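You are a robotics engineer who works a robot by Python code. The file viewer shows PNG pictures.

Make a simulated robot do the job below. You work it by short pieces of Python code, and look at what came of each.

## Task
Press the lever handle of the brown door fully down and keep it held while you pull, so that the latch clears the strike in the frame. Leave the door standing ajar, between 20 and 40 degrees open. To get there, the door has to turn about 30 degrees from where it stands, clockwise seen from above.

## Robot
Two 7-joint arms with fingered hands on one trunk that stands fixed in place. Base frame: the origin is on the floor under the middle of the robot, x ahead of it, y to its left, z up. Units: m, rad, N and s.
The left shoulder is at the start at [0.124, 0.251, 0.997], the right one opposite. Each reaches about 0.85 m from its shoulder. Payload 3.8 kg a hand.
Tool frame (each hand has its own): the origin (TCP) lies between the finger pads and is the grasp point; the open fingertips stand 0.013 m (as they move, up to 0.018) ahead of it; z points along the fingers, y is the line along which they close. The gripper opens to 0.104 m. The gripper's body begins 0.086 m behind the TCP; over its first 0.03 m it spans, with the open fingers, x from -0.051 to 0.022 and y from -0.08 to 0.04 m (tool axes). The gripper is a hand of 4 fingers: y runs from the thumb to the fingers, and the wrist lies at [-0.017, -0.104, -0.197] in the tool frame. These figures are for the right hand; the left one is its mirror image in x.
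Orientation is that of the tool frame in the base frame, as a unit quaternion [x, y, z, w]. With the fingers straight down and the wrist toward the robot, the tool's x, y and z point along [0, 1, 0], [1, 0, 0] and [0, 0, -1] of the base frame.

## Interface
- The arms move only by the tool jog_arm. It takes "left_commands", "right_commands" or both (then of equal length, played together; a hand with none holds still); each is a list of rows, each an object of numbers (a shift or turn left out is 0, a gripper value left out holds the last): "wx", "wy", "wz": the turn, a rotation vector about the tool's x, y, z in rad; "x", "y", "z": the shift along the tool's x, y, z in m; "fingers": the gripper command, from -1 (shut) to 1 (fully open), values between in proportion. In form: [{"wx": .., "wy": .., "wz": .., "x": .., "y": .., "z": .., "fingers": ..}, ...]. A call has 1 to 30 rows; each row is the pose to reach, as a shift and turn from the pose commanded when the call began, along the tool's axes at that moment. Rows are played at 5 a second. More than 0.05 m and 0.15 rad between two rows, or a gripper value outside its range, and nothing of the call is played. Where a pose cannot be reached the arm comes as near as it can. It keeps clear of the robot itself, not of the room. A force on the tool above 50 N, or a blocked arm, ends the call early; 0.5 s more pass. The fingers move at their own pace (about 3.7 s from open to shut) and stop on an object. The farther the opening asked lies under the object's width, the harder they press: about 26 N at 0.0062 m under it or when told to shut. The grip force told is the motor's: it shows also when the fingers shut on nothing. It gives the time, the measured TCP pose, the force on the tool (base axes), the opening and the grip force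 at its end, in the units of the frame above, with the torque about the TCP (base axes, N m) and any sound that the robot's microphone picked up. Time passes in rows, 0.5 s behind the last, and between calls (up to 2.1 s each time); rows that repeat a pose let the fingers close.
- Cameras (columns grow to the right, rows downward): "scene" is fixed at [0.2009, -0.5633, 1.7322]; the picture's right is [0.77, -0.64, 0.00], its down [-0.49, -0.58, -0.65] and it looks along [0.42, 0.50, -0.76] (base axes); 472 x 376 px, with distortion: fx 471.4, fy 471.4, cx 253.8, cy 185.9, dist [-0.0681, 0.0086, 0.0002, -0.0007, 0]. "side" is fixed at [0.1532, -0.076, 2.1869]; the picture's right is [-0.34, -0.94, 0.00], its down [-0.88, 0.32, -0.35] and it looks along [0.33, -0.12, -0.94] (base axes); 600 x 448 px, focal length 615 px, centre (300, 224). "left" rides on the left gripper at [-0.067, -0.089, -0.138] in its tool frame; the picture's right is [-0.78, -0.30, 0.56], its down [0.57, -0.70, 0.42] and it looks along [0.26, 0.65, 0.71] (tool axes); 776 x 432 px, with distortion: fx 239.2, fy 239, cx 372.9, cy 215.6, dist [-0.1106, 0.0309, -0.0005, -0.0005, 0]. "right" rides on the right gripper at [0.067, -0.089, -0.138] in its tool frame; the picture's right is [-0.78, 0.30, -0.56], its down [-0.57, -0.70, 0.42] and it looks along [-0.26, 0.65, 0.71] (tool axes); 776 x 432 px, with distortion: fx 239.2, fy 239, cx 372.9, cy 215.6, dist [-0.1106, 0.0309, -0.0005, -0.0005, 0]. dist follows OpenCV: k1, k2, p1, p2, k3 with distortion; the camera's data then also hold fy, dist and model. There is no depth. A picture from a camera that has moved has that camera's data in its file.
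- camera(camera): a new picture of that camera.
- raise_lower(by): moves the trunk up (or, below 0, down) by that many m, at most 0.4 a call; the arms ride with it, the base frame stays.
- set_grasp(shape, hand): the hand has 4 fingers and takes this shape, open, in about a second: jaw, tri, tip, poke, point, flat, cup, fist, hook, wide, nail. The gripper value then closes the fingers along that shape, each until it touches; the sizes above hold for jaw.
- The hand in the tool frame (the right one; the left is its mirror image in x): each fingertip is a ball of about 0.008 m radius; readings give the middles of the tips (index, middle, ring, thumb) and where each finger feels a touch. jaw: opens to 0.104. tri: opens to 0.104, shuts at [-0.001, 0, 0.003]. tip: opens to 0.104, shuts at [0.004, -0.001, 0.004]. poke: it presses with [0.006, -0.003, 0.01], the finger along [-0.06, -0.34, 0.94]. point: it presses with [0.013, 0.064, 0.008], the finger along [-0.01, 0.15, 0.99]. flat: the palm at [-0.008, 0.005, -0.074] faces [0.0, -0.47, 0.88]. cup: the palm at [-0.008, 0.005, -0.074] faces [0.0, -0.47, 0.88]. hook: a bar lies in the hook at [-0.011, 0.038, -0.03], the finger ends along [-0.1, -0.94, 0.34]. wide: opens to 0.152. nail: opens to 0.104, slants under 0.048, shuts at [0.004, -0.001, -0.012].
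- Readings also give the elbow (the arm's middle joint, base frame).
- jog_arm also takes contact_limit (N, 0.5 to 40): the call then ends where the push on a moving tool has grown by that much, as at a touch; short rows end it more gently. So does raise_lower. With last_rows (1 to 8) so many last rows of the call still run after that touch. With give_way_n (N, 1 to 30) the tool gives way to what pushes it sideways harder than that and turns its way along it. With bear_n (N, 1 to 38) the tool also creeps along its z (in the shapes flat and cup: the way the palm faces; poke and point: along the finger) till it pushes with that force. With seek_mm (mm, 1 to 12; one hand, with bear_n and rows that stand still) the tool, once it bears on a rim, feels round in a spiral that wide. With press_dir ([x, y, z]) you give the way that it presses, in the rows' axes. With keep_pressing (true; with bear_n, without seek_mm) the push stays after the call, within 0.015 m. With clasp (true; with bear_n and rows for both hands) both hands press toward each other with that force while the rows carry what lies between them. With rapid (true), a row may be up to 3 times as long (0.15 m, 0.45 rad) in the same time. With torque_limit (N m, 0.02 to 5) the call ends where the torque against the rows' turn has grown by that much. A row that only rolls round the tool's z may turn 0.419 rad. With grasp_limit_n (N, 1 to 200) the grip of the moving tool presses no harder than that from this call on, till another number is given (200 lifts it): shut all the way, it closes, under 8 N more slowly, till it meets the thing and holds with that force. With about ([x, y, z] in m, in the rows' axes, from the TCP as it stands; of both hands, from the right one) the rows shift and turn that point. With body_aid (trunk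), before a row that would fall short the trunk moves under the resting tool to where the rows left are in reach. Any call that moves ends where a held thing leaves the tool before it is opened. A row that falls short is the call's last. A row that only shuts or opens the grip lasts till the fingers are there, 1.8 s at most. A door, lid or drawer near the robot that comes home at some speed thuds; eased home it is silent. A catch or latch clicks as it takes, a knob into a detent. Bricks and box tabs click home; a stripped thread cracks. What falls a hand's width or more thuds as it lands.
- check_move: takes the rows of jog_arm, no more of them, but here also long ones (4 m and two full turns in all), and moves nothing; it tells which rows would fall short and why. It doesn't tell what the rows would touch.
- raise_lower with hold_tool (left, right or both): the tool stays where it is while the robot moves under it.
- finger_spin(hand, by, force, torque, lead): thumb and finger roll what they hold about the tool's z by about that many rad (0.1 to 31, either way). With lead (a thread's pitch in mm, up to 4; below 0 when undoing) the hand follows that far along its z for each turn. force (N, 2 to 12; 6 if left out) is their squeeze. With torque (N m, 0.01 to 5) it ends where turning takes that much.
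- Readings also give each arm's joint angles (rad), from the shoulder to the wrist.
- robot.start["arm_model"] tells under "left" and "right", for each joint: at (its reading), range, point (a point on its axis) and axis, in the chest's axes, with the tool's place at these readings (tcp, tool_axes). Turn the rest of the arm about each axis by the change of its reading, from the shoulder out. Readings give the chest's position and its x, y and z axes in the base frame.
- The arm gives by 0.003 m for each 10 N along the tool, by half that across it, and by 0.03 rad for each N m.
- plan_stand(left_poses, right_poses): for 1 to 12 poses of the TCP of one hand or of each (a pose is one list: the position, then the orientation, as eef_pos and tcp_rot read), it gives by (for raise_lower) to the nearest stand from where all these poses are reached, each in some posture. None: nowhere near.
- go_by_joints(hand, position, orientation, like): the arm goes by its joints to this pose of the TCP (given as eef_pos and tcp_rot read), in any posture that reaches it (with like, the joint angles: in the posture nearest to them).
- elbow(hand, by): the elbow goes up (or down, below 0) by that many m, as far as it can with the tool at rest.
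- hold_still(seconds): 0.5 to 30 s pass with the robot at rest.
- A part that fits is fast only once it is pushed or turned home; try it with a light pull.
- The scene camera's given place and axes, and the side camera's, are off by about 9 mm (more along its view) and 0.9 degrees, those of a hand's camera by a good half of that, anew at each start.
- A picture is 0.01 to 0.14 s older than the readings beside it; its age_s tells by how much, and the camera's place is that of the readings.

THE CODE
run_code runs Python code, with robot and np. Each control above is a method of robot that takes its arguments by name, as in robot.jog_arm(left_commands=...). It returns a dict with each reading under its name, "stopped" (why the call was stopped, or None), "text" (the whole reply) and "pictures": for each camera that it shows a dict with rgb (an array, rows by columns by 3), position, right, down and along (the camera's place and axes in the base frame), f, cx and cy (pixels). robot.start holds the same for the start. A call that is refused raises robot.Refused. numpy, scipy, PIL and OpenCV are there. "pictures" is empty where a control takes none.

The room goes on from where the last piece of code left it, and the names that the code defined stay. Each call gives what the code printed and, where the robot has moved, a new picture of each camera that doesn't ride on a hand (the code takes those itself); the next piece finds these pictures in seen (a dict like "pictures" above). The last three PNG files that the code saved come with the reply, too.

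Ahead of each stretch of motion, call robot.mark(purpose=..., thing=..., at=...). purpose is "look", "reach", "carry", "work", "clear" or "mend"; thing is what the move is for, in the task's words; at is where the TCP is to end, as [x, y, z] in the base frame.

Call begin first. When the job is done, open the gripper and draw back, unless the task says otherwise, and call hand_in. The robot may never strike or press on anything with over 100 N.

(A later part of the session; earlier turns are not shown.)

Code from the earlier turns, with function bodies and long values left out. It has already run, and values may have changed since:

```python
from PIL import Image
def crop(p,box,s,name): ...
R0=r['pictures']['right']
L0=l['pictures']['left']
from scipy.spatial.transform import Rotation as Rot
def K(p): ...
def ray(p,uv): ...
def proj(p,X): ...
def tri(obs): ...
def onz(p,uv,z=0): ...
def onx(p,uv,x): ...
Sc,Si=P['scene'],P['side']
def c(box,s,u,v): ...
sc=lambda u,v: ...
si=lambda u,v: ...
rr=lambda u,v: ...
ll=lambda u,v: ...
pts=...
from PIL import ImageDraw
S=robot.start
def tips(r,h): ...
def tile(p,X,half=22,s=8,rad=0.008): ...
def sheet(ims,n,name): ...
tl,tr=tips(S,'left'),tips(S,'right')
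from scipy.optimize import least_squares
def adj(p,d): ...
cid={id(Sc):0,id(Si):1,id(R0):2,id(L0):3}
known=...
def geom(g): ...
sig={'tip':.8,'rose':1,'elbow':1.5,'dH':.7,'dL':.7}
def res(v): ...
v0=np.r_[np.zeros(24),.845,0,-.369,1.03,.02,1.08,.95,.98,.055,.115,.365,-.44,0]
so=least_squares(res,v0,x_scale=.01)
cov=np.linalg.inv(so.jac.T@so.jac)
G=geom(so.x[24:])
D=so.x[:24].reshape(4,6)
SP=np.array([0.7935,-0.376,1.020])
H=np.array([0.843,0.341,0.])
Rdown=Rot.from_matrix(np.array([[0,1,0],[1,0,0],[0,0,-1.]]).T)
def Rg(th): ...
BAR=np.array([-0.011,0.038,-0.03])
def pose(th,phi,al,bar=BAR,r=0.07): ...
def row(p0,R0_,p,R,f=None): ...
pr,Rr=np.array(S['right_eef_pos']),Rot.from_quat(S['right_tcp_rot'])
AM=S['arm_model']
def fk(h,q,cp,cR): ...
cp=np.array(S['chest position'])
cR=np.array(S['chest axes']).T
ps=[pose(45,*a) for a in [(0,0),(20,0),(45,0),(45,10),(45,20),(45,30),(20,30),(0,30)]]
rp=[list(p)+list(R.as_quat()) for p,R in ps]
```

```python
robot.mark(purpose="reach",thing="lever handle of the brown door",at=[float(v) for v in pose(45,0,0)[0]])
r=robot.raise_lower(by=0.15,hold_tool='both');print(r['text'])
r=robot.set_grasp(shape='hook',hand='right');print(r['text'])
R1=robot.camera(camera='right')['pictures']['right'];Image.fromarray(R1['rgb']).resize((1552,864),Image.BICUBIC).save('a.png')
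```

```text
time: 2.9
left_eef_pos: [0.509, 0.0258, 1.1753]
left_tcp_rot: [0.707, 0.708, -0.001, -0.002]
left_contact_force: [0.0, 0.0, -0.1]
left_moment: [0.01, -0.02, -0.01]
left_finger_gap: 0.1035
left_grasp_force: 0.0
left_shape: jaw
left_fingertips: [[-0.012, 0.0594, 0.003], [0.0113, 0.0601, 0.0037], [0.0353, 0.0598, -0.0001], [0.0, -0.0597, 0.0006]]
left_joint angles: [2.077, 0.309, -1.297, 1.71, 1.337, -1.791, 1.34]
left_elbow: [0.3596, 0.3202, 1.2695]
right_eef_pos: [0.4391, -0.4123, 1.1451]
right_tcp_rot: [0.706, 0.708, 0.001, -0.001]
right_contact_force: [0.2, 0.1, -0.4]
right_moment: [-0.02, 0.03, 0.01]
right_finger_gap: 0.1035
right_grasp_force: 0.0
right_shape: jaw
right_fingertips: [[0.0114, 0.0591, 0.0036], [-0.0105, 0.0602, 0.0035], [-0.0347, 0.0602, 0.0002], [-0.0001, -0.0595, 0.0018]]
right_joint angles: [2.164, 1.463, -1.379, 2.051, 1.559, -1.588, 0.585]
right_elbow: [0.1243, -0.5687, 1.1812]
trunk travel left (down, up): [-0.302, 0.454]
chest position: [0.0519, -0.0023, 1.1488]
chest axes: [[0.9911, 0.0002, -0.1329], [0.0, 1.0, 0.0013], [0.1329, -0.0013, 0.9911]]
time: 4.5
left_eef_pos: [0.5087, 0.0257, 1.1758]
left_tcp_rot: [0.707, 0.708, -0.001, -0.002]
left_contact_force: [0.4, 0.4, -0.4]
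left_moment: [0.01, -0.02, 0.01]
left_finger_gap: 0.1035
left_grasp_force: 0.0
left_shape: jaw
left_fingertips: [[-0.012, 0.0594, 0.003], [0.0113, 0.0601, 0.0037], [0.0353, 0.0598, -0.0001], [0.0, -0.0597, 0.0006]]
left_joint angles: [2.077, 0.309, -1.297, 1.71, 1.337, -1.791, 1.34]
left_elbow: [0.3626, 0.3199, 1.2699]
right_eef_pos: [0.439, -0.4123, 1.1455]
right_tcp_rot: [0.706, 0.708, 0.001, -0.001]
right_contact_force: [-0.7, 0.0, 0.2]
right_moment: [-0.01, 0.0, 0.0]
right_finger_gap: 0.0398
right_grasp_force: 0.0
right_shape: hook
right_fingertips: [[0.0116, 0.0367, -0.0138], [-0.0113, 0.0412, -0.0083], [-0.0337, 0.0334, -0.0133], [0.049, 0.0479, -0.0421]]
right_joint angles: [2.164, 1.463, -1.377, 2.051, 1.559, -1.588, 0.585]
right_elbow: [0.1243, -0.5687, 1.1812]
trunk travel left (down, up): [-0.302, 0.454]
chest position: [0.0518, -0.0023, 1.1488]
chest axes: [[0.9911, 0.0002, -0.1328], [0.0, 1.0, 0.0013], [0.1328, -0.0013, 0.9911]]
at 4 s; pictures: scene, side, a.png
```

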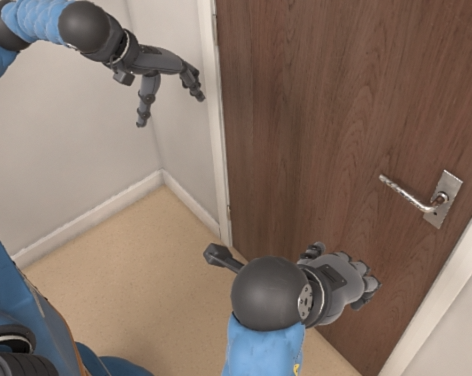

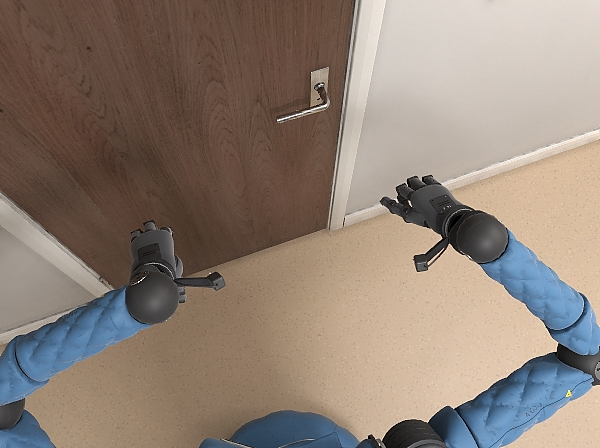

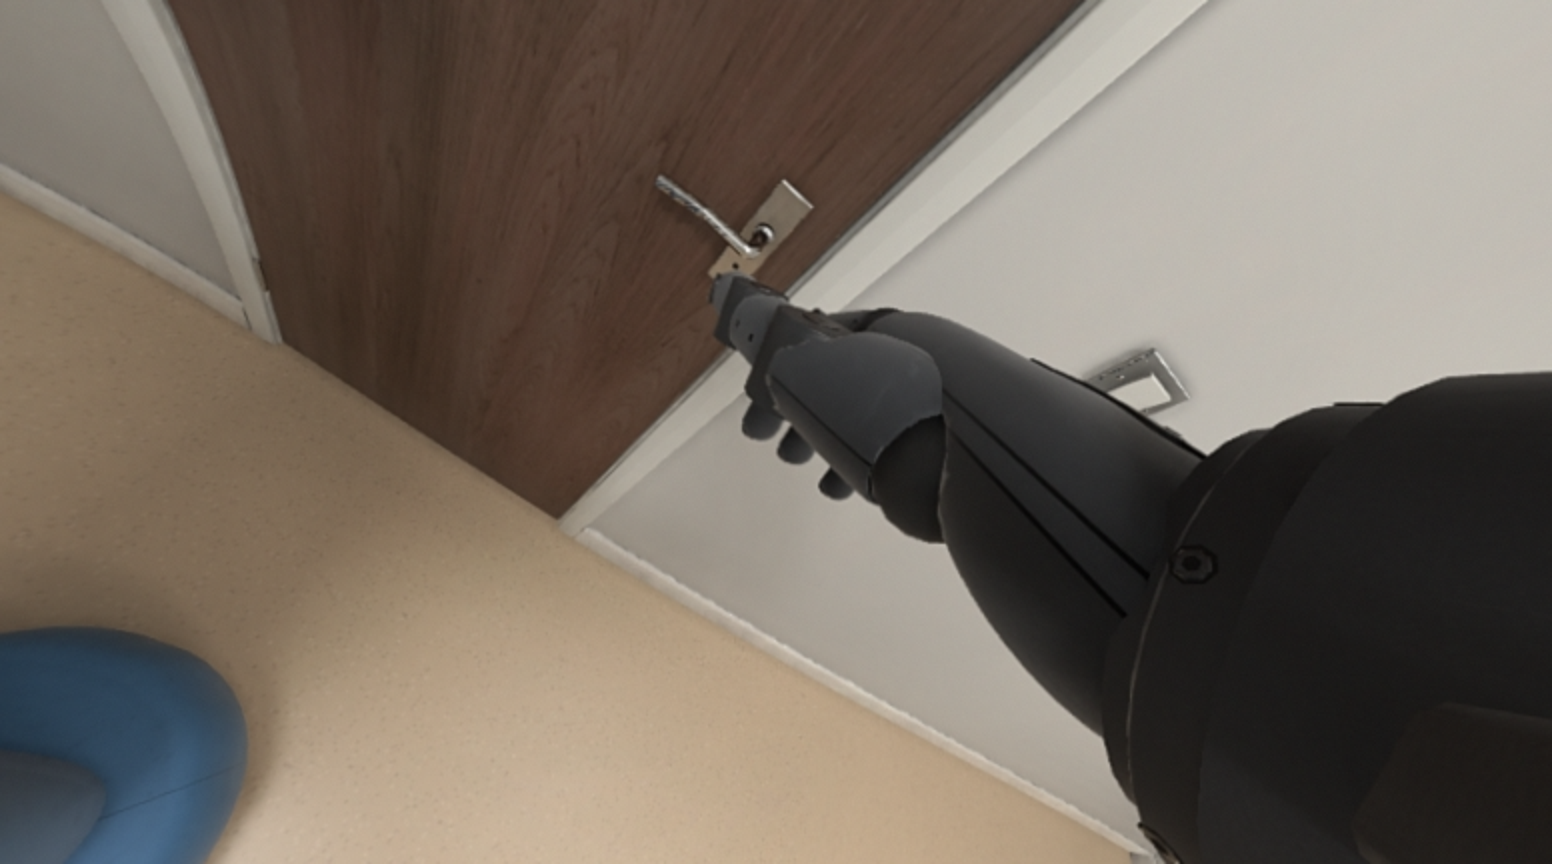

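```python
cur=r
def st(r,h='right'): return np.array(r[h+'_eef_pos']),Rot.from_quat(r[h+'_tcp_rot'])
pr,Rr=st(cur);pl,Rl_=st(cur,'left')
B2=np.array([-0.011,0.028,-0.047])
for th in (40,45,50,55):
    ps=[(np.array([0.775,-0.285,1.045]),Rg(th))]+[pose(th,*a,bar=B2,r=.08) for a in [(0,0),(20,0),(50,0),(50,10),(50,20),(50,31),(20,31),(0,31)]]
    p,R=ps[-1];ps+=[(p+[0,0,.07],R),(p+[-.08,-.04,.11],R)]
    print(th,robot.check_move(right_commands=[row(pr,Rr,p,R) for p,R in ps])['text'])
print(robot.check_move(left_commands=[row(pl,Rl_,np.array([0.44,0.2,1.15]),Rl_)])['text'])
```

```text
40 right hand would fall short: row 11 (row 11: joint 4 at its end (1 is at the shoulder); short by 0.056 m and 0.0 rad; the last pose is in reach with the trunk moved by 0.15 m; with body_aid the robot looks for a place from which the rows are in reach)
right fingertips at the last pose, as now bent (base frame): [[0.427, -0.214, 1.11], [0.422, -0.236, 1.109], [0.402, -0.25, 1.108], [0.439, -0.176, 1.139]]
45 right hand would fall short: row 11 (row 11: joint 4 at its end (1 is at the shoulder); short by 0.056 m and 0.0 rad; the last pose is in reach with the trunk moved by 0.15 m; with body_aid the robot looks for a place from which the rows are in reach)
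right fingertips at the last pose, as now bent (base frame): [[0.428, -0.214, 1.113], [0.423, -0.237, 1.112], [0.403, -0.251, 1.111], [0.438, -0.175, 1.141]]
50 right hand would fall short: row 11 (row 11: joint 4 at its end (1 is at the shoulder); short by 0.053 m and 0.0 rad; the last pose is in reach with the trunk moved by 0.1 m; with body_aid the robot looks for a place from which the rows are in reach)
right fingertips at the last pose, as now bent (base frame): [[0.429, -0.215, 1.115], [0.425, -0.238, 1.115], [0.405, -0.252, 1.113], [0.438, -0.175, 1.142]]
55 right hand would fall short: row 11 (row 11: joint 4 at its end (1 is at the shoulder); short by 0.049 m and 0.0 rad; the last pose is in reach with the trunk moved by 0.1 m; with body_aid the robot looks for a place from which the rows are in reach)
right fingertips at the last pose, as now bent (base frame): [[0.43, -0.216, 1.118], [0.426, -0.239, 1.119], [0.406, -0.253, 1.116], [0.437, -0.174, 1.144]]
every row is in reach
left fingertips at the last pose, as now bent (base frame): [[0.497, 0.19, 1.147], [0.498, 0.213, 1.146], [0.498, 0.237, 1.15], [0.378, 0.202, 1.149]]
at 4 s; pictures: scene, side
```

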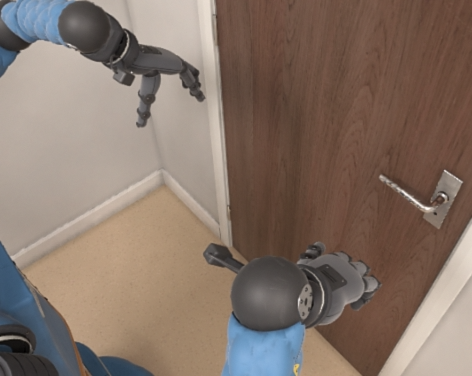

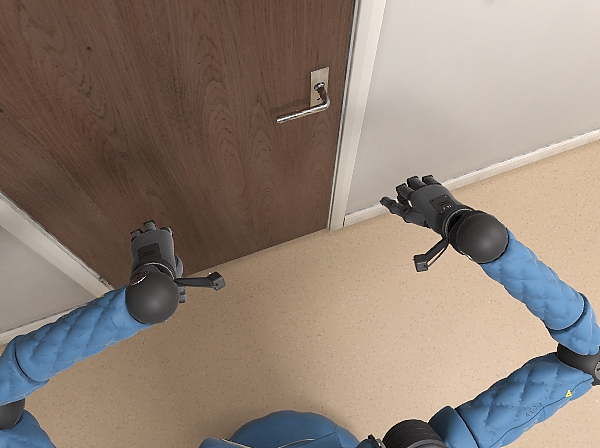

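```python
from scipy.spatial.transform import Slerp
TH=50
def ease(n): t=np.arange(1,n+1)/n; return 0.5*t+0.5*(3*t**2-2*t**3)
def line(p0,R0_,p1,R1_,n,f=None):
    sl=Slerp([0,1],Rot.concatenate([R0_,R1_]))
    return [row(p0,R0_,p0+(p1-p0)*s,sl(min(s,1)),f) for s in ease(n)]
def show(r,h='right'):
    print('stopped',r['stopped']);print('\n'.join(l for l in r['text'].split('\n') if not l.startswith('left_') and not l.startswith('chest a')))
pre=np.array([0.785,-0.285,1.035])
robot.mark(purpose="reach",thing="lever handle of the brown door",at=pre.tolist())
cur=robot.jog_arm(right_commands=line(pr,Rr,pre,Rg(TH),13),left_commands=line(pl,Rl_,np.array([0.44,0.2,1.16]),Rl_,13));print(cur['text'])
R2=robot.camera(camera='right')['pictures']['right'];L2=robot.camera(camera='left')['pictures']['left']
def over(p,X,name,s=2,box=None):
    box=box or (0,0,p['rgb'].shape[1],p['rgb'].shape[0])
    im=Image.fromarray(p['rgb']).crop(box);im=im.resize((im.width*s,im.height*s),Image.BICUBIC);d=ImageDraw.Draw(im)
    for u in proj(p,np.array(X)):
        a=((u[0]-box[0]+.5)*s,(u[1]-box[1]+.5)*s);d.ellipse([a[0]-3,a[1]-3,a[0]+3,a[1]+3],outline=(0,255,0))
    im.save(name)
over(adj(R2,D[2]),list(G.values())+list(tips(cur,'right')),'a.png')
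over(adj(robot.camera(camera='side')['pictures']['side'],D[1]),list(G.values())+list(tips(cur,'right')),'b.png',6,(230,50,380,200))
```

```text
time: 8.2
left_eef_pos: [0.4373, 0.2008, 1.162]
left_tcp_rot: [0.707, 0.708, -0.001, -0.002]
left_contact_force: [-0.7, -0.3, -0.2]
left_moment: [0.01, 0.02, 0.01]
left_finger_gap: 0.1035
left_grasp_force: 0.1
left_shape: jaw
left_fingertips: [[-0.012, 0.0594, 0.003], [0.0113, 0.0601, 0.0037], [0.0353, 0.0598, -0.0001], [0.0, -0.0597, 0.0006]]
left_joint angles: [2.077, 0.901, -1.22, 2.192, 1.511, -1.778, 1.255]
left_elbow: [0.2698, 0.4849, 1.2388]
right_eef_pos: [0.784, -0.2839, 1.0352]
right_tcp_rot: [0.64, 0.642, 0.299, 0.299]
right_contact_force: [0.6, -0.3, -0.6]
right_moment: [0.0, 0.04, 0.03]
right_finger_gap: 0.0398
right_grasp_force: 0.1
right_shape: hook
right_fingertips: [[0.009, 0.0343, -0.0165], [-0.0113, 0.0387, -0.0101], [-0.0333, 0.0301, -0.0147], [0.049, 0.0479, -0.0421]]
right_joint angles: [1.492, 0.792, -1.452, 1.457, -0.119, -0.656, 1.58]
right_elbow: [0.3103, -0.462, 1.0984]
left joints allow a turn about the tool's z of: [3.665, -2.443]
right joints allow a turn about the tool's z of: [2.443, -2.094]
trunk travel left (down, up): [-0.302, 0.454]
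chest position: [0.0526, -0.0003, 1.1526]
chest axes: [[0.9914, 0.0001, -0.1311], [-0.0001, 1.0, 0.0001], [0.1311, -0.0001, 0.9914]]
at 8 s; pictures: scene, side, a.png, b.png
```

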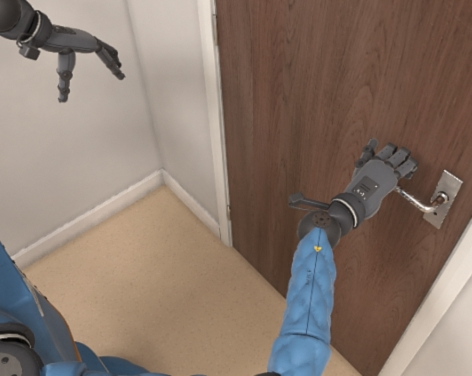

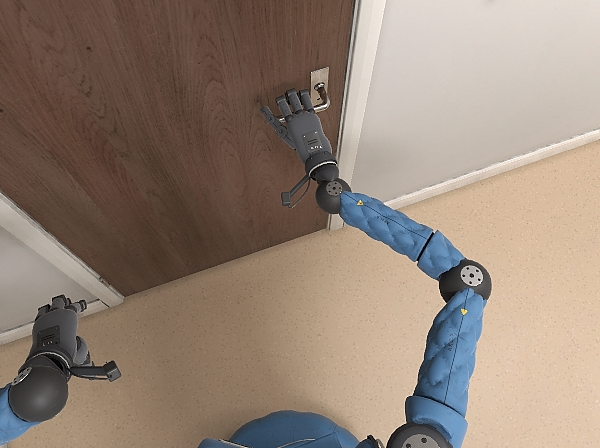

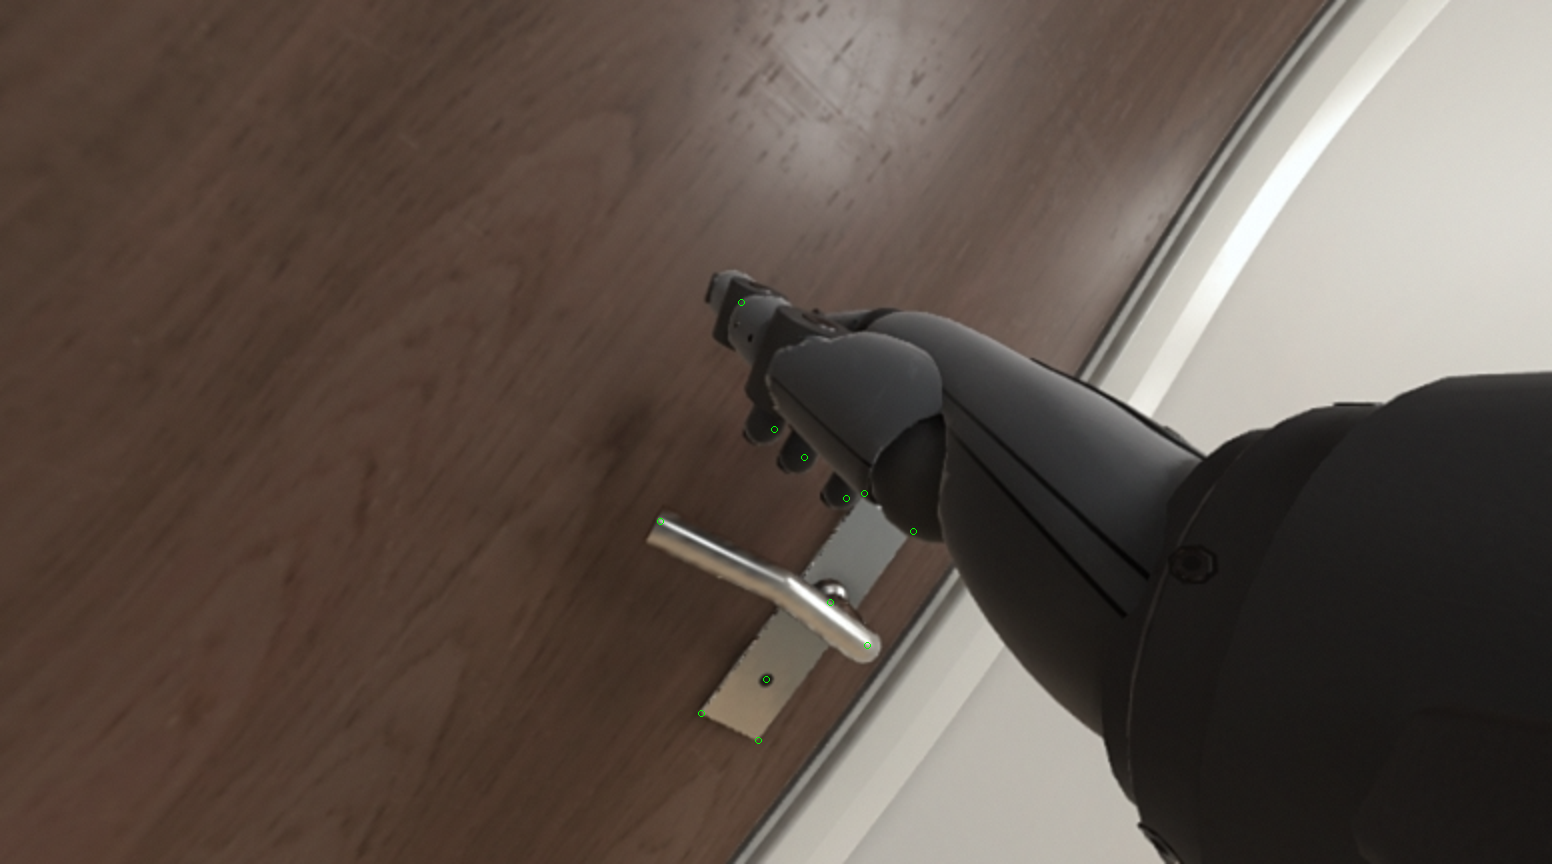

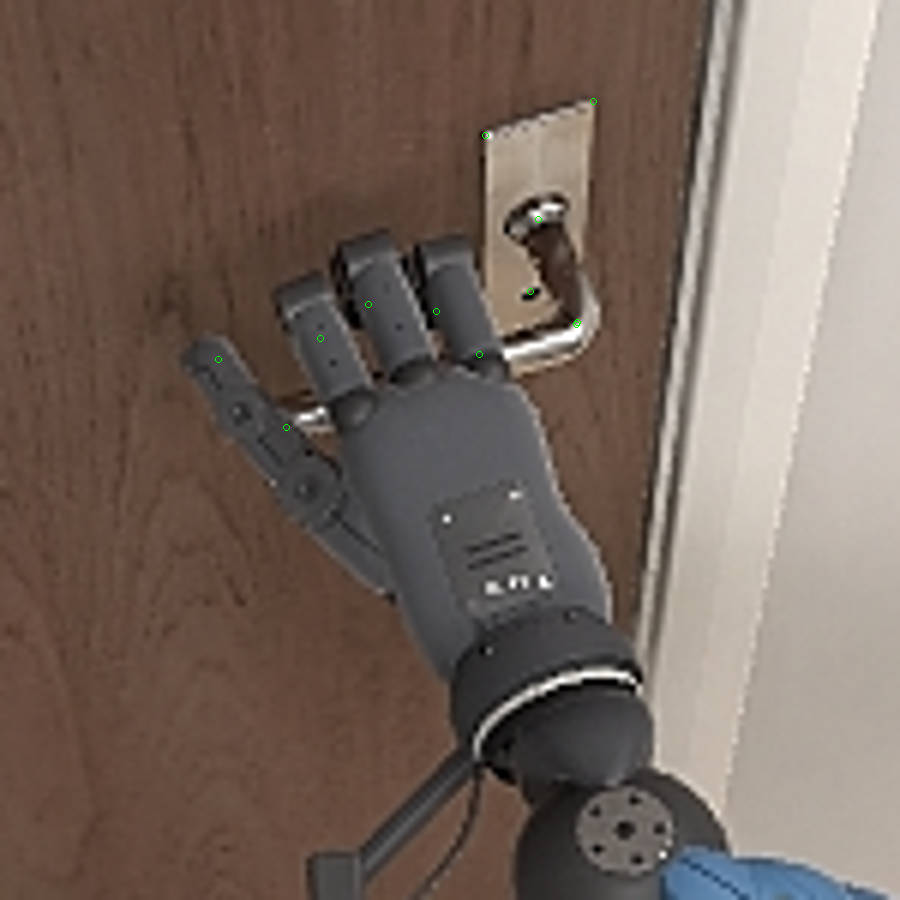

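```python
crop(R2,(310,230,470,380),6,'a.png')
Image.fromarray(L2['rgb']).resize((1552,864),Image.BICUBIC).save('b.png')
crop(seen['scene'],(330,120,472,250),7,'c.png')
```

```text
at 8 s; pictures: a.png, b.png, c.png
```

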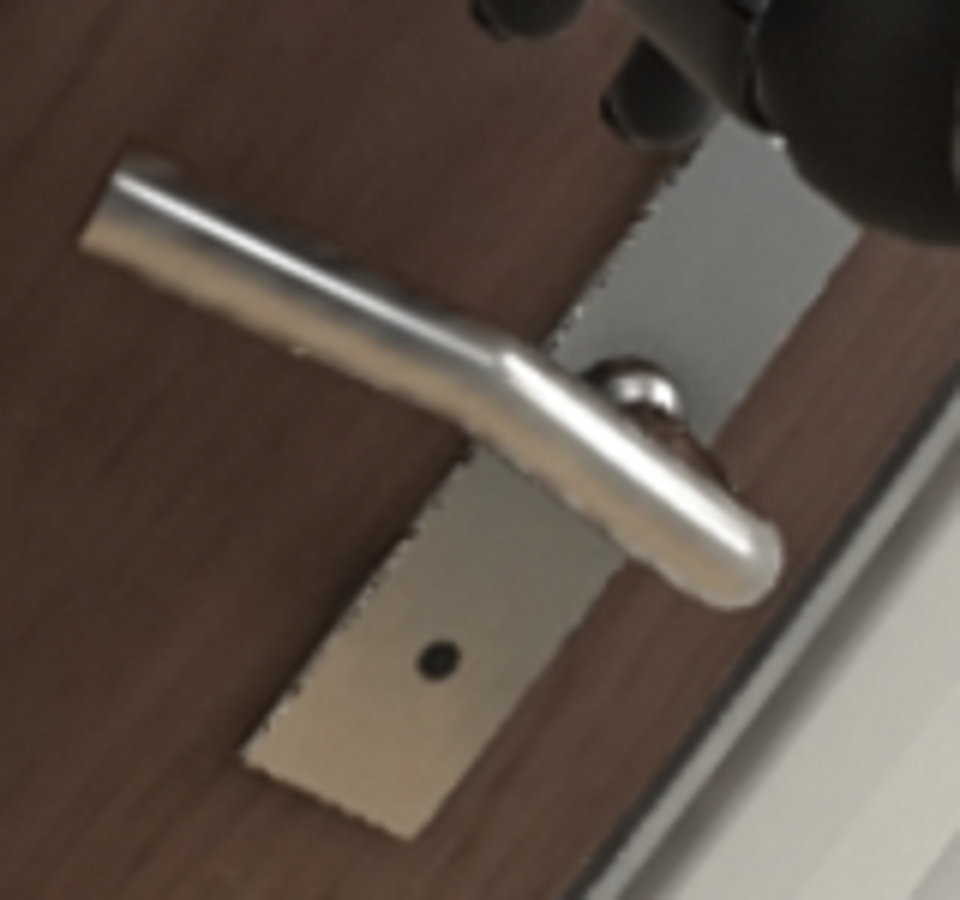

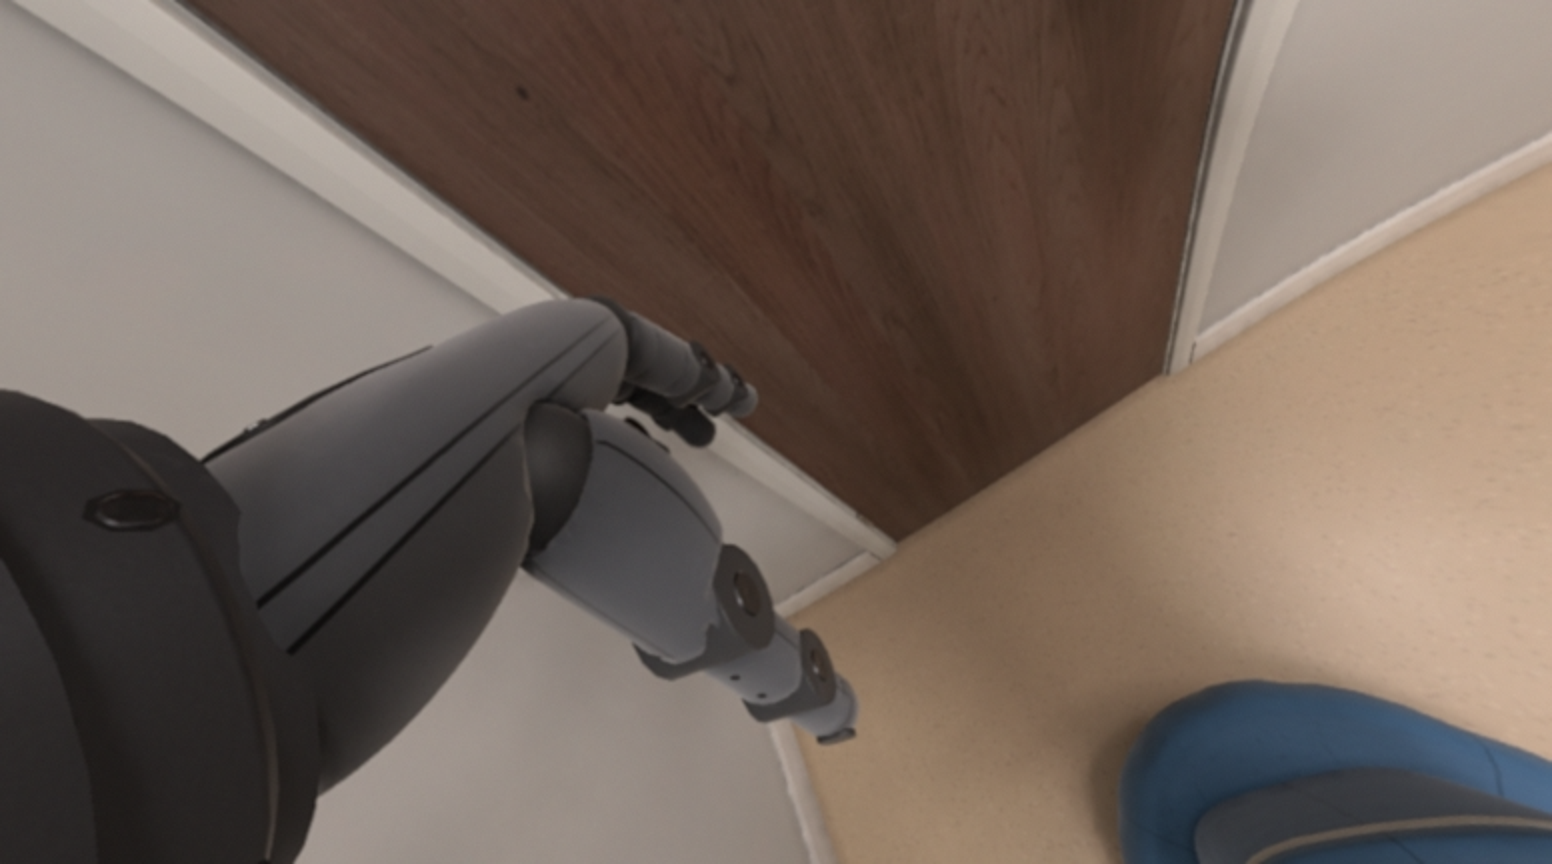

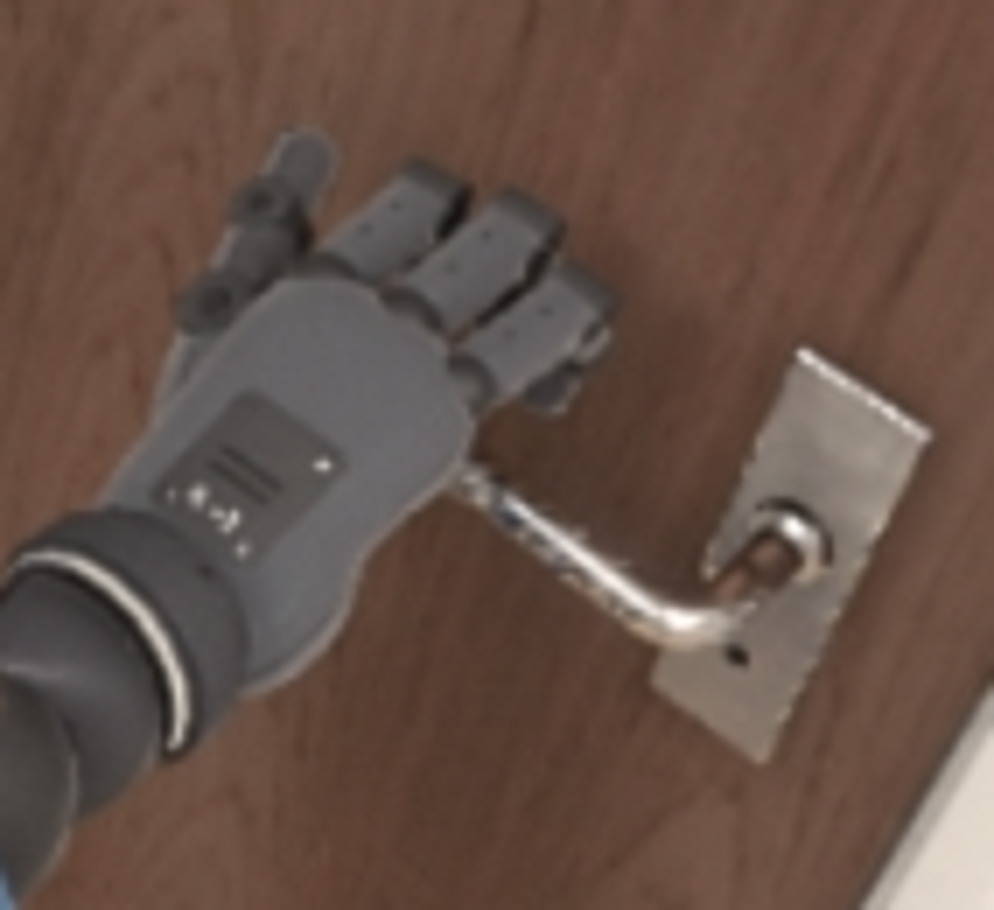

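```python
cid[id(R2)]=2;cid[id(L2)]=3
r2=lambda u,v:(R2,c((310,230),6,u,v))
pts['tip'].append(r2(108,195));pts['pBL'].append(r2(241,760));pts['pBR'].append(r2(411,841));pts['key'].append(r2(438,661));pts['elbow'].append(r2(728,552))
pts['dH'].append((L2,c((0,0),2,897,543)));pts['dL'].append((L2,c((0,0),2,1163,375)))
so=least_squares(res,so.x,x_scale=.01);cov=np.linalg.inv(so.jac.T@so.jac)
print(so.cost,len(so.fun));print(so.x[:24].reshape(4,6));print(so.x[24:]);print(np.sqrt(np.diag(cov))[24:])
G=geom(so.x[24:]);D=so.x[:24].reshape(4,6)
for k in G:print(k,G[k])
A=lambda o:[(adj(p,D[cid[id(p)]]),uv) for p,uv in o]
print('kink',tri(A([r2(490,380),ll(400,330),si(342,508),rr(335,295)])))
print('tip',tri(A(pts['tip'])),'elbow',tri(A(pts['elbow'])))
q=adj(R2,D[2]);print('dia',np.linalg.norm(onx(q,r2(80,243)[1],.794)-onx(q,r2(135,150)[1],.794)))
```

```text
23.156669800400824 116
[[ 0.0011  0.0068  0.0009 -0.0077  0.0066  0.0145]
 [ 0.0031 -0.0029 -0.0091 -0.0054  0.0007  0.0004]
 [ 0.003  -0.0013 -0.0018 -0.0031  0.0111 -0.0068]
 [-0.0017  0.0011  0.0093 -0.0036 -0.0021  0.0004]]
[ 0.8529  0.002  -0.3763  1.0201  0.0205  1.0791  0.9295  0.9637  0.0567
  0.1162  0.3392 -0.4385 -0.0026]
[0.0023 0.0038 0.002  0.0017 0.0003 0.0016 0.0018 0.0017 0.0011 0.0009
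 0.0039 0.0038 0.0011]
tip [ 0.796  -0.2602  1.0175]
pTL [ 0.8489 -0.3558  1.0791]
pTR [ 0.8489 -0.3969  1.0791]
pBL [ 0.8489 -0.3558  0.9295]
pBR [ 0.8489 -0.3969  0.9295]
key [ 0.8489 -0.3763  0.9637]
rose [ 0.8449 -0.3764  1.0201]
elbow [ 0.7992 -0.3734  1.0201]
dH [0.8515 0.3392 0.008 ]
dL [ 0.853  -0.4385  0.008 ]
kink (array([ 0.7911, -0.3169,  1.0242]), [0.0006, 0.0005, 0.0006, 0.0007])
tip (array([ 0.7975, -0.2602,  1.0171]), [0.0011, 0.0017, 0.0006, 0.0012, 0.0004]) elbow (array([ 0.7977, -0.3757,  1.0205]), [0.0017, 0.0022, 0.0019, 0.0014, 0.0036])
dia 0.013589515353175765
at 8 s; pictures: none, as the robot has not moved
```

```python
Scc,Sic=adj(Sc,D[0]),adj(Si,D[1])
SP=np.array([0.795,-0.3763,1.020]); H=np.array([0.846,0.342,0.])
pr,Rr=st(cur)
Rgr=Rot.from_euler('x',-4,degrees=True)*Rg(TH)
goal=np.array([0.811,-0.2915,0.966])
sl=Slerp([0,1],Rot.concatenate([Rr,Rgr]))
W=[([0.795,-0.287,1.029],.3),([0.805,-0.290,1.020],.7),([0.810,-0.291,1.009],1),([0.811,-0.2915,0.998],1),([0.811,-0.2915,0.988],1),([0.811,-0.2915,0.979],1),([0.811,-0.2915,0.974],1),([0.811,-0.2915,0.970],1),(goal,1)]
robot.mark(purpose="reach",thing="lever handle of the brown door",at=goal.tolist())
cur=robot.jog_arm(right_commands=[row(pr,Rr,np.array(p),sl(s)) for p,s in W],contact_limit=4);show(cur)
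def look():
    global RC,SC,SI
    RC=robot.camera(camera='right')['pictures']['right'];SC=robot.camera(camera='scene')['pictures']['scene'];SI=robot.camera(camera='side')['pictures']['side']
    p=st(cur)[0]+[0,0,.03]
    a=Image.fromarray(RC['rgb']).crop((290,100,490,300)).resize((600,600),Image.BICUBIC)
    ims=[a]
    for q,cq in((SC,Scc),(SI,Sic)):
        m=proj(cq,p)[0].round().astype(int);ims.append(Image.fromarray(q['rgb']).crop((m[0]-60,m[1]-60,m[0]+60,m[1]+60)).resize((600,600),Image.BICUBIC))
    sheet(ims,3,'a.png')
look()
```

```text
stopped None
time: 12.1
right_eef_pos: [0.8122, -0.2928, 0.9667]
right_tcp_rot: [0.63, 0.651, 0.275, 0.322]
right_contact_force: [-0.5, 0.6, 0.8]
right_moment: [-0.03, 0.0, 0.03]
right_finger_gap: 0.0398
right_grasp_force: 0.1
right_shape: hook
right_fingertips: [[0.009, 0.0343, -0.0165], [-0.0113, 0.0387, -0.0101], [-0.0333, 0.0301, -0.0147], [0.049, 0.0479, -0.0421]]
right_joint angles: [1.37, 0.682, -1.421, 1.225, -0.358, -0.552, 1.689]
right_elbow: [0.3205, -0.4275, 1.0648]
right joints allow a turn about the tool's z of: [2.094, -1.571]
trunk travel left (down, up): [-0.302, 0.454]
chest position: [0.0534, -0.0001, 1.1503]
at 12 s; pictures: scene, side, a.png
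```

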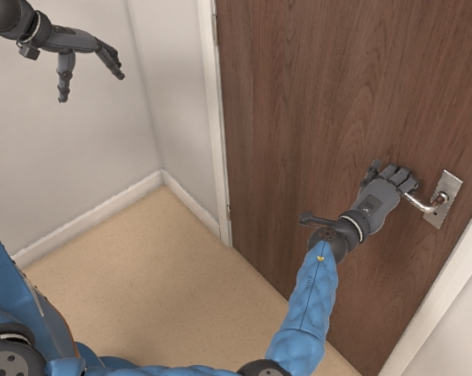

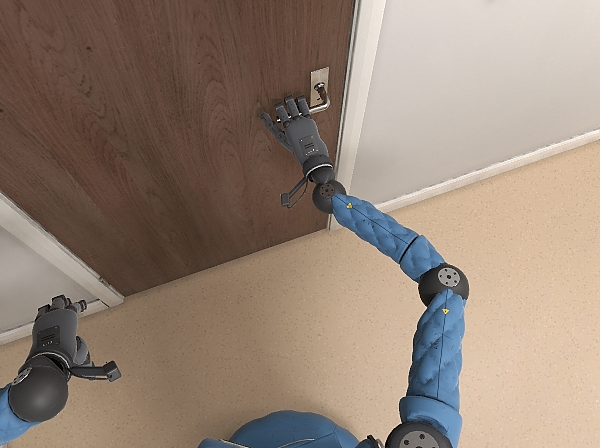

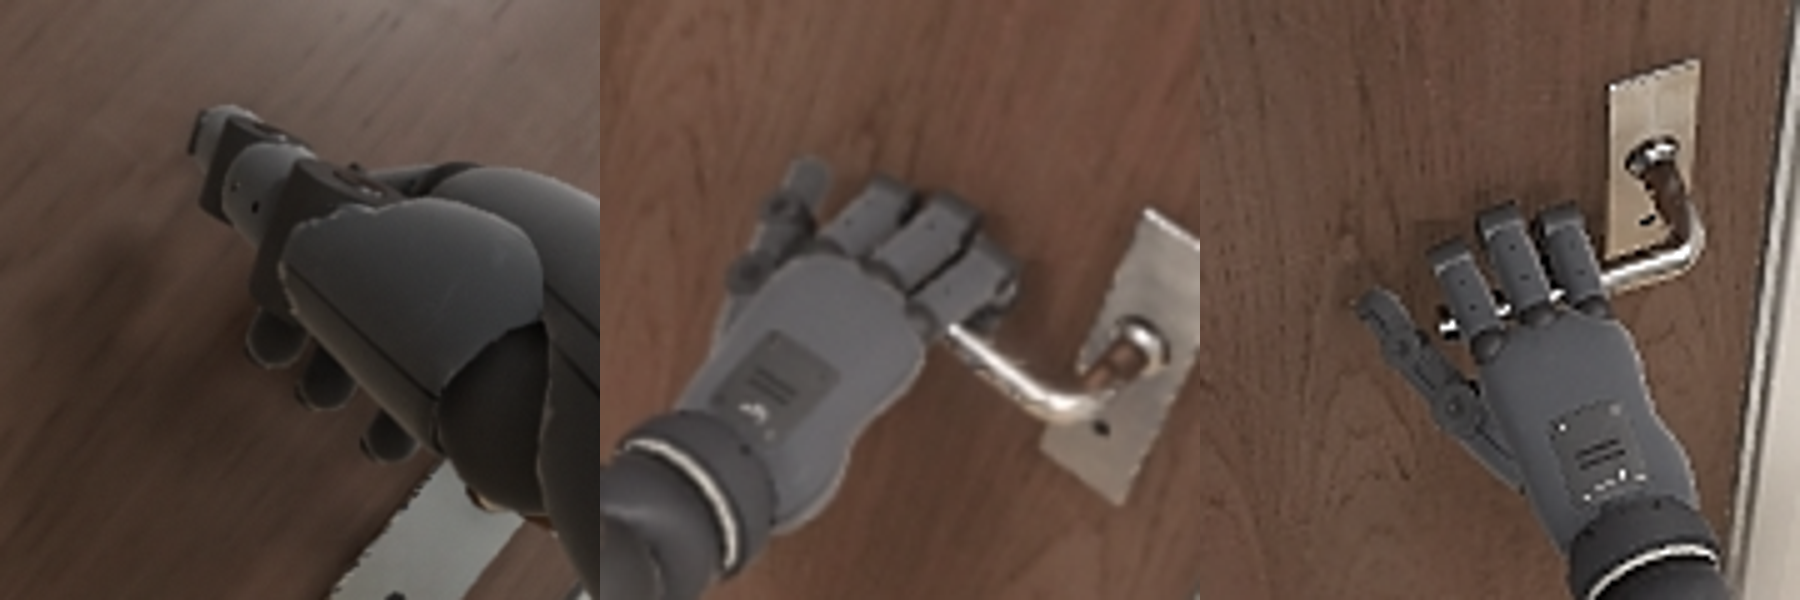

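```python
robot.mark(purpose="reach",thing="lever handle of the brown door",at=goal.tolist())
cur=robot.jog_arm(right_commands=[{'fingers':0.1}]);show(cur);look()
pr,Rr=st(cur);print(Rr.inv().apply(np.array([[.793,-.317,1.024],[.797,-.26,1.017]])-pr))
```

```text
stopped None
time: 13.3
right_eef_pos: [0.8112, -0.2931, 0.9668]
right_tcp_rot: [0.629, 0.652, 0.273, 0.322]
right_contact_force: [1.1, 0.7, 3.5]
right_mean force: [0.35, 0.29, 1.28]
right_moment: [-0.13, 0.11, -0.05]
right_finger_gap: 0.0215
right_grasp_force: 8.8
right_shape: hook
right_fingertips: [[0.0082, 0.0124, -0.0305], [-0.0106, 0.0137, -0.0273], [-0.0308, 0.0106, -0.0301], [0.0434, 0.0514, -0.0435]]
right_touch: [[0.0113, 0.0319, -0.0355], -, [-0.0333, 0.0342, -0.0509], -]
right_joint angles: [1.374, 0.684, -1.424, 1.227, -0.351, -0.552, 1.682]
right_elbow: [0.3237, -0.4304, 1.069]
right joints allow a turn about the tool's z of: [2.094, -1.571]
trunk travel left (down, up): [-0.302, 0.454]
chest position: [0.0532, 0.0001, 1.1504]
[[-0.0282  0.0304 -0.0495]
 [ 0.0292  0.031  -0.0448]]
at 13 s; pictures: scene, side, a.png
```

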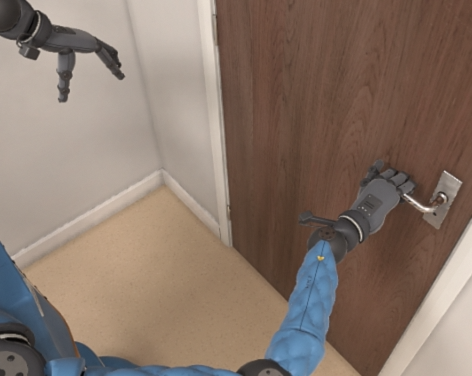

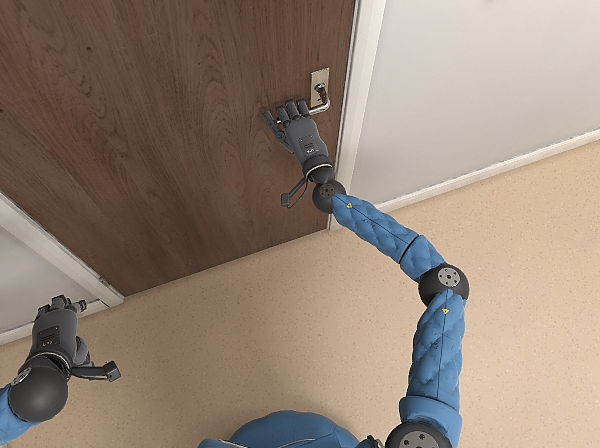

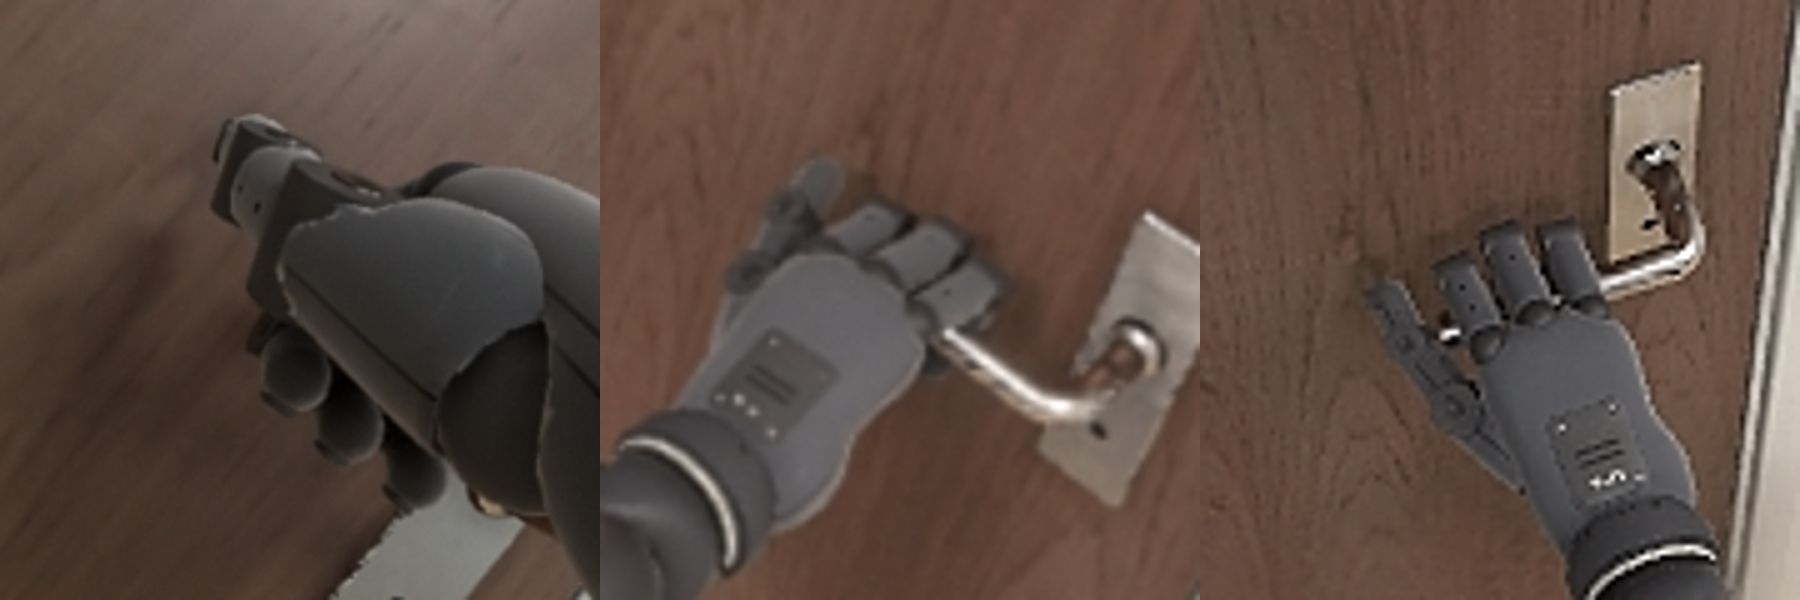

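```python
pg,Rgp=st(cur)   # grip pose at lever angle 0
def lev(p,R,phi,al=0,off=np.zeros(3)):
    Rl=Rot.from_euler('x',-phi,degrees=True);Rd=Rot.from_euler('z',-al,degrees=True)
    return H+Rd.apply(SP+Rl.apply(p+off-SP)-H),Rd*Rl*R
off=np.array([0.002,0,0.0])
rows=[row(pg,Rgp,*lev(pg,Rgp,a,0,off*min(1,a/5)),f=-0.15) for a in (2,5,8,11,14,17,20,23,25)]
robot.mark(purpose="work",thing="lever handle of the brown door",at=lev(pg,Rgp,25)[0].tolist())
cur=robot.jog_arm(right_commands=rows,contact_limit=28);show(cur);look()
```

```text
stopped None
time: 15.7
right_eef_pos: [0.815, -0.3219, 0.9374]
right_tcp_rot: [0.546, 0.695, 0.125, 0.451]
right_contact_force: [0.5, 2.2, 4.0]
right_moment: [-0.06, 0.06, -0.1]
right_finger_gap: 0.0172
right_grasp_force: 0.8
right_shape: hook
right_fingertips: [[0.0091, 0.0098, -0.0352], [-0.0105, 0.01, -0.0321], [-0.0302, 0.008, -0.0351], [0.0486, 0.0489, -0.0428]]
right_touch: [[0.0114, 0.0292, -0.0368], -, [-0.033, 0.0317, -0.052], -]
right_joint angles: [1.403, 0.667, -1.569, 1.155, -0.471, -0.571, 1.471]
right_elbow: [0.3272, -0.4278, 1.0705]
right joints allow a turn about the tool's z of: [1.745, -1.745]
trunk travel left (down, up): [-0.302, 0.454]
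chest position: [0.0531, 0.0003, 1.1506]
at 16 s; pictures: scene, side, a.png
```

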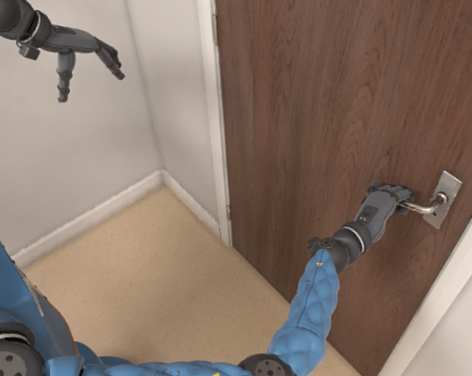

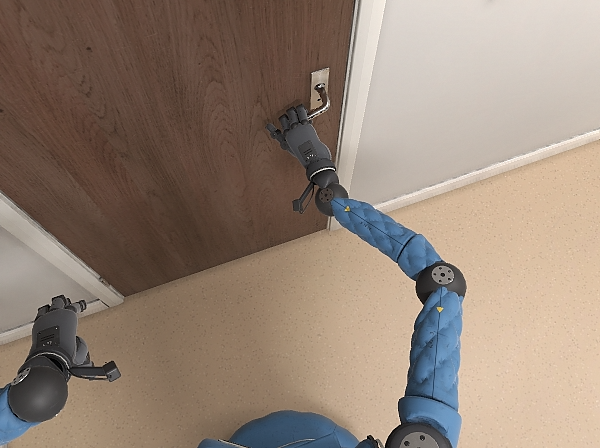

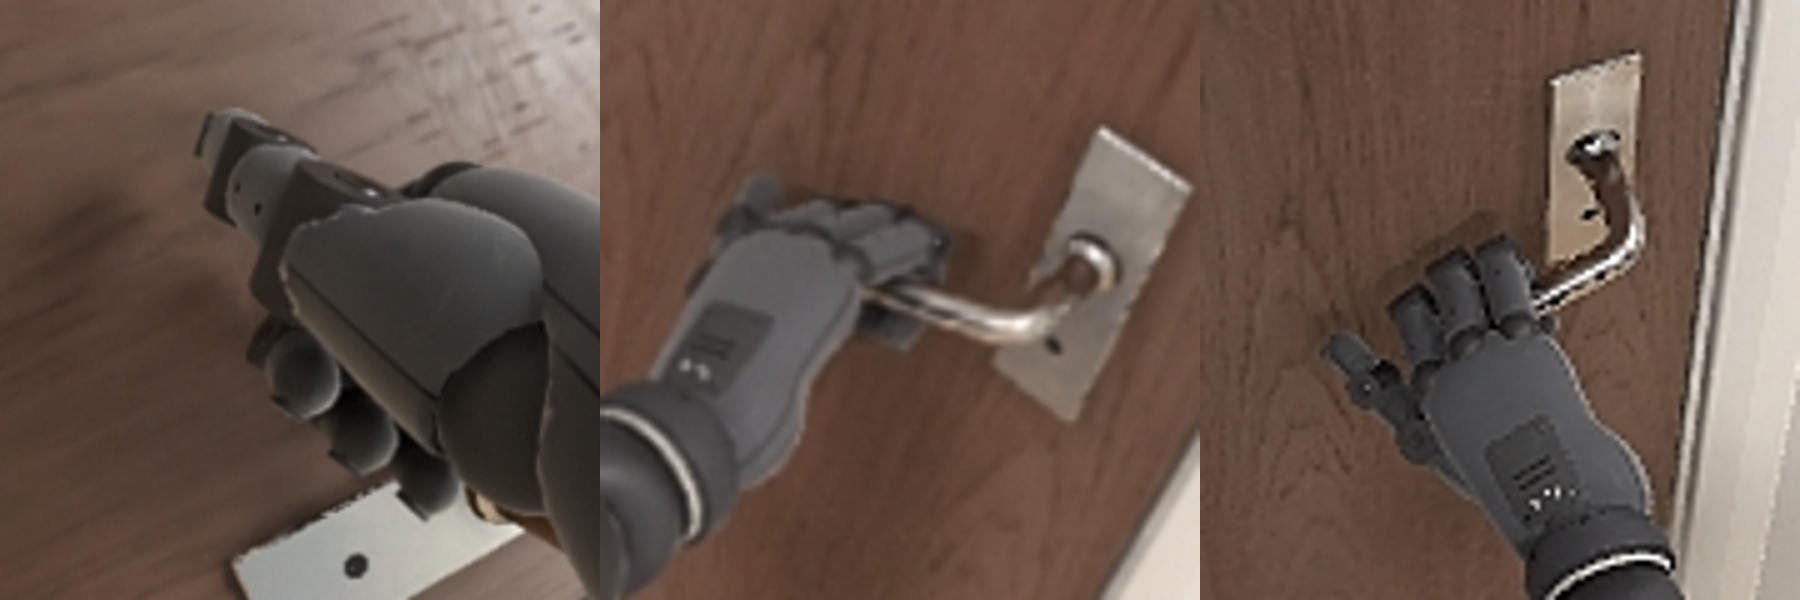

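```python
p0,R0_=lev(pg,Rgp,25,0,off)
angs=np.arange(26.5,62,1.5)
rows=[row(p0,R0_,*lev(pg,Rgp,a,0,off)) for a in angs]
print(robot.check_move(right_commands=rows)['text'])
robot.mark(purpose="work",thing="lever handle of the brown door",at=lev(pg,Rgp,42)[0].tolist())
cur=robot.jog_arm(right_commands=rows,contact_limit=7);show(cur);look()
print(np.degrees((st(cur)[1]*Rgp.inv()).as_rotvec()))
```

```text
every row is in reach
right fingertips at the last pose, as now bent (base frame): [[0.793, -0.35, 0.925], [0.795, -0.361, 0.943], [0.791, -0.369, 0.961], [0.813, -0.303, 0.904]]
stopped stopped in row 14 (right hand): the force on the tool changed by as much as was asked; the commanded pose now lies on the row's line, as far along as the tool got
time: 19.1
right_eef_pos: [0.8145, -0.3464, 0.9286]
right_tcp_rot: [0.47, 0.706, 0.015, 0.529]
right_contact_force: [0.7, 2.6, 2.7]
right_moment: [0.05, 0.07, -0.09]
right_finger_gap: 0.0172
right_grasp_force: 0.7
right_shape: hook
right_fingertips: [[0.0092, 0.0109, -0.0345], [-0.0112, 0.0089, -0.0319], [-0.0302, 0.008, -0.0351], [0.0488, 0.048, -0.0417]]
right_touch: [[0.0122, 0.0332, -0.0493], -, -, -]
right_joint angles: [1.422, 0.661, -1.649, 1.115, -0.538, -0.585, 1.286]
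right_elbow: [0.3299, -0.4244, 1.0706]
right joints allow a turn about the tool's z of: [1.396, -0.873]
trunk travel left (down, up): [-0.302, 0.455]
chest position: [0.0529, 0.0004, 1.1506]
stopped in row 14 (right hand): the force on the tool changed by as much as was asked; the commanded pose now lies on the row's line, as far along as the tool got
[-42.7731   0.1525  -0.2293]
at 19 s; pictures: scene, side, a.png
```

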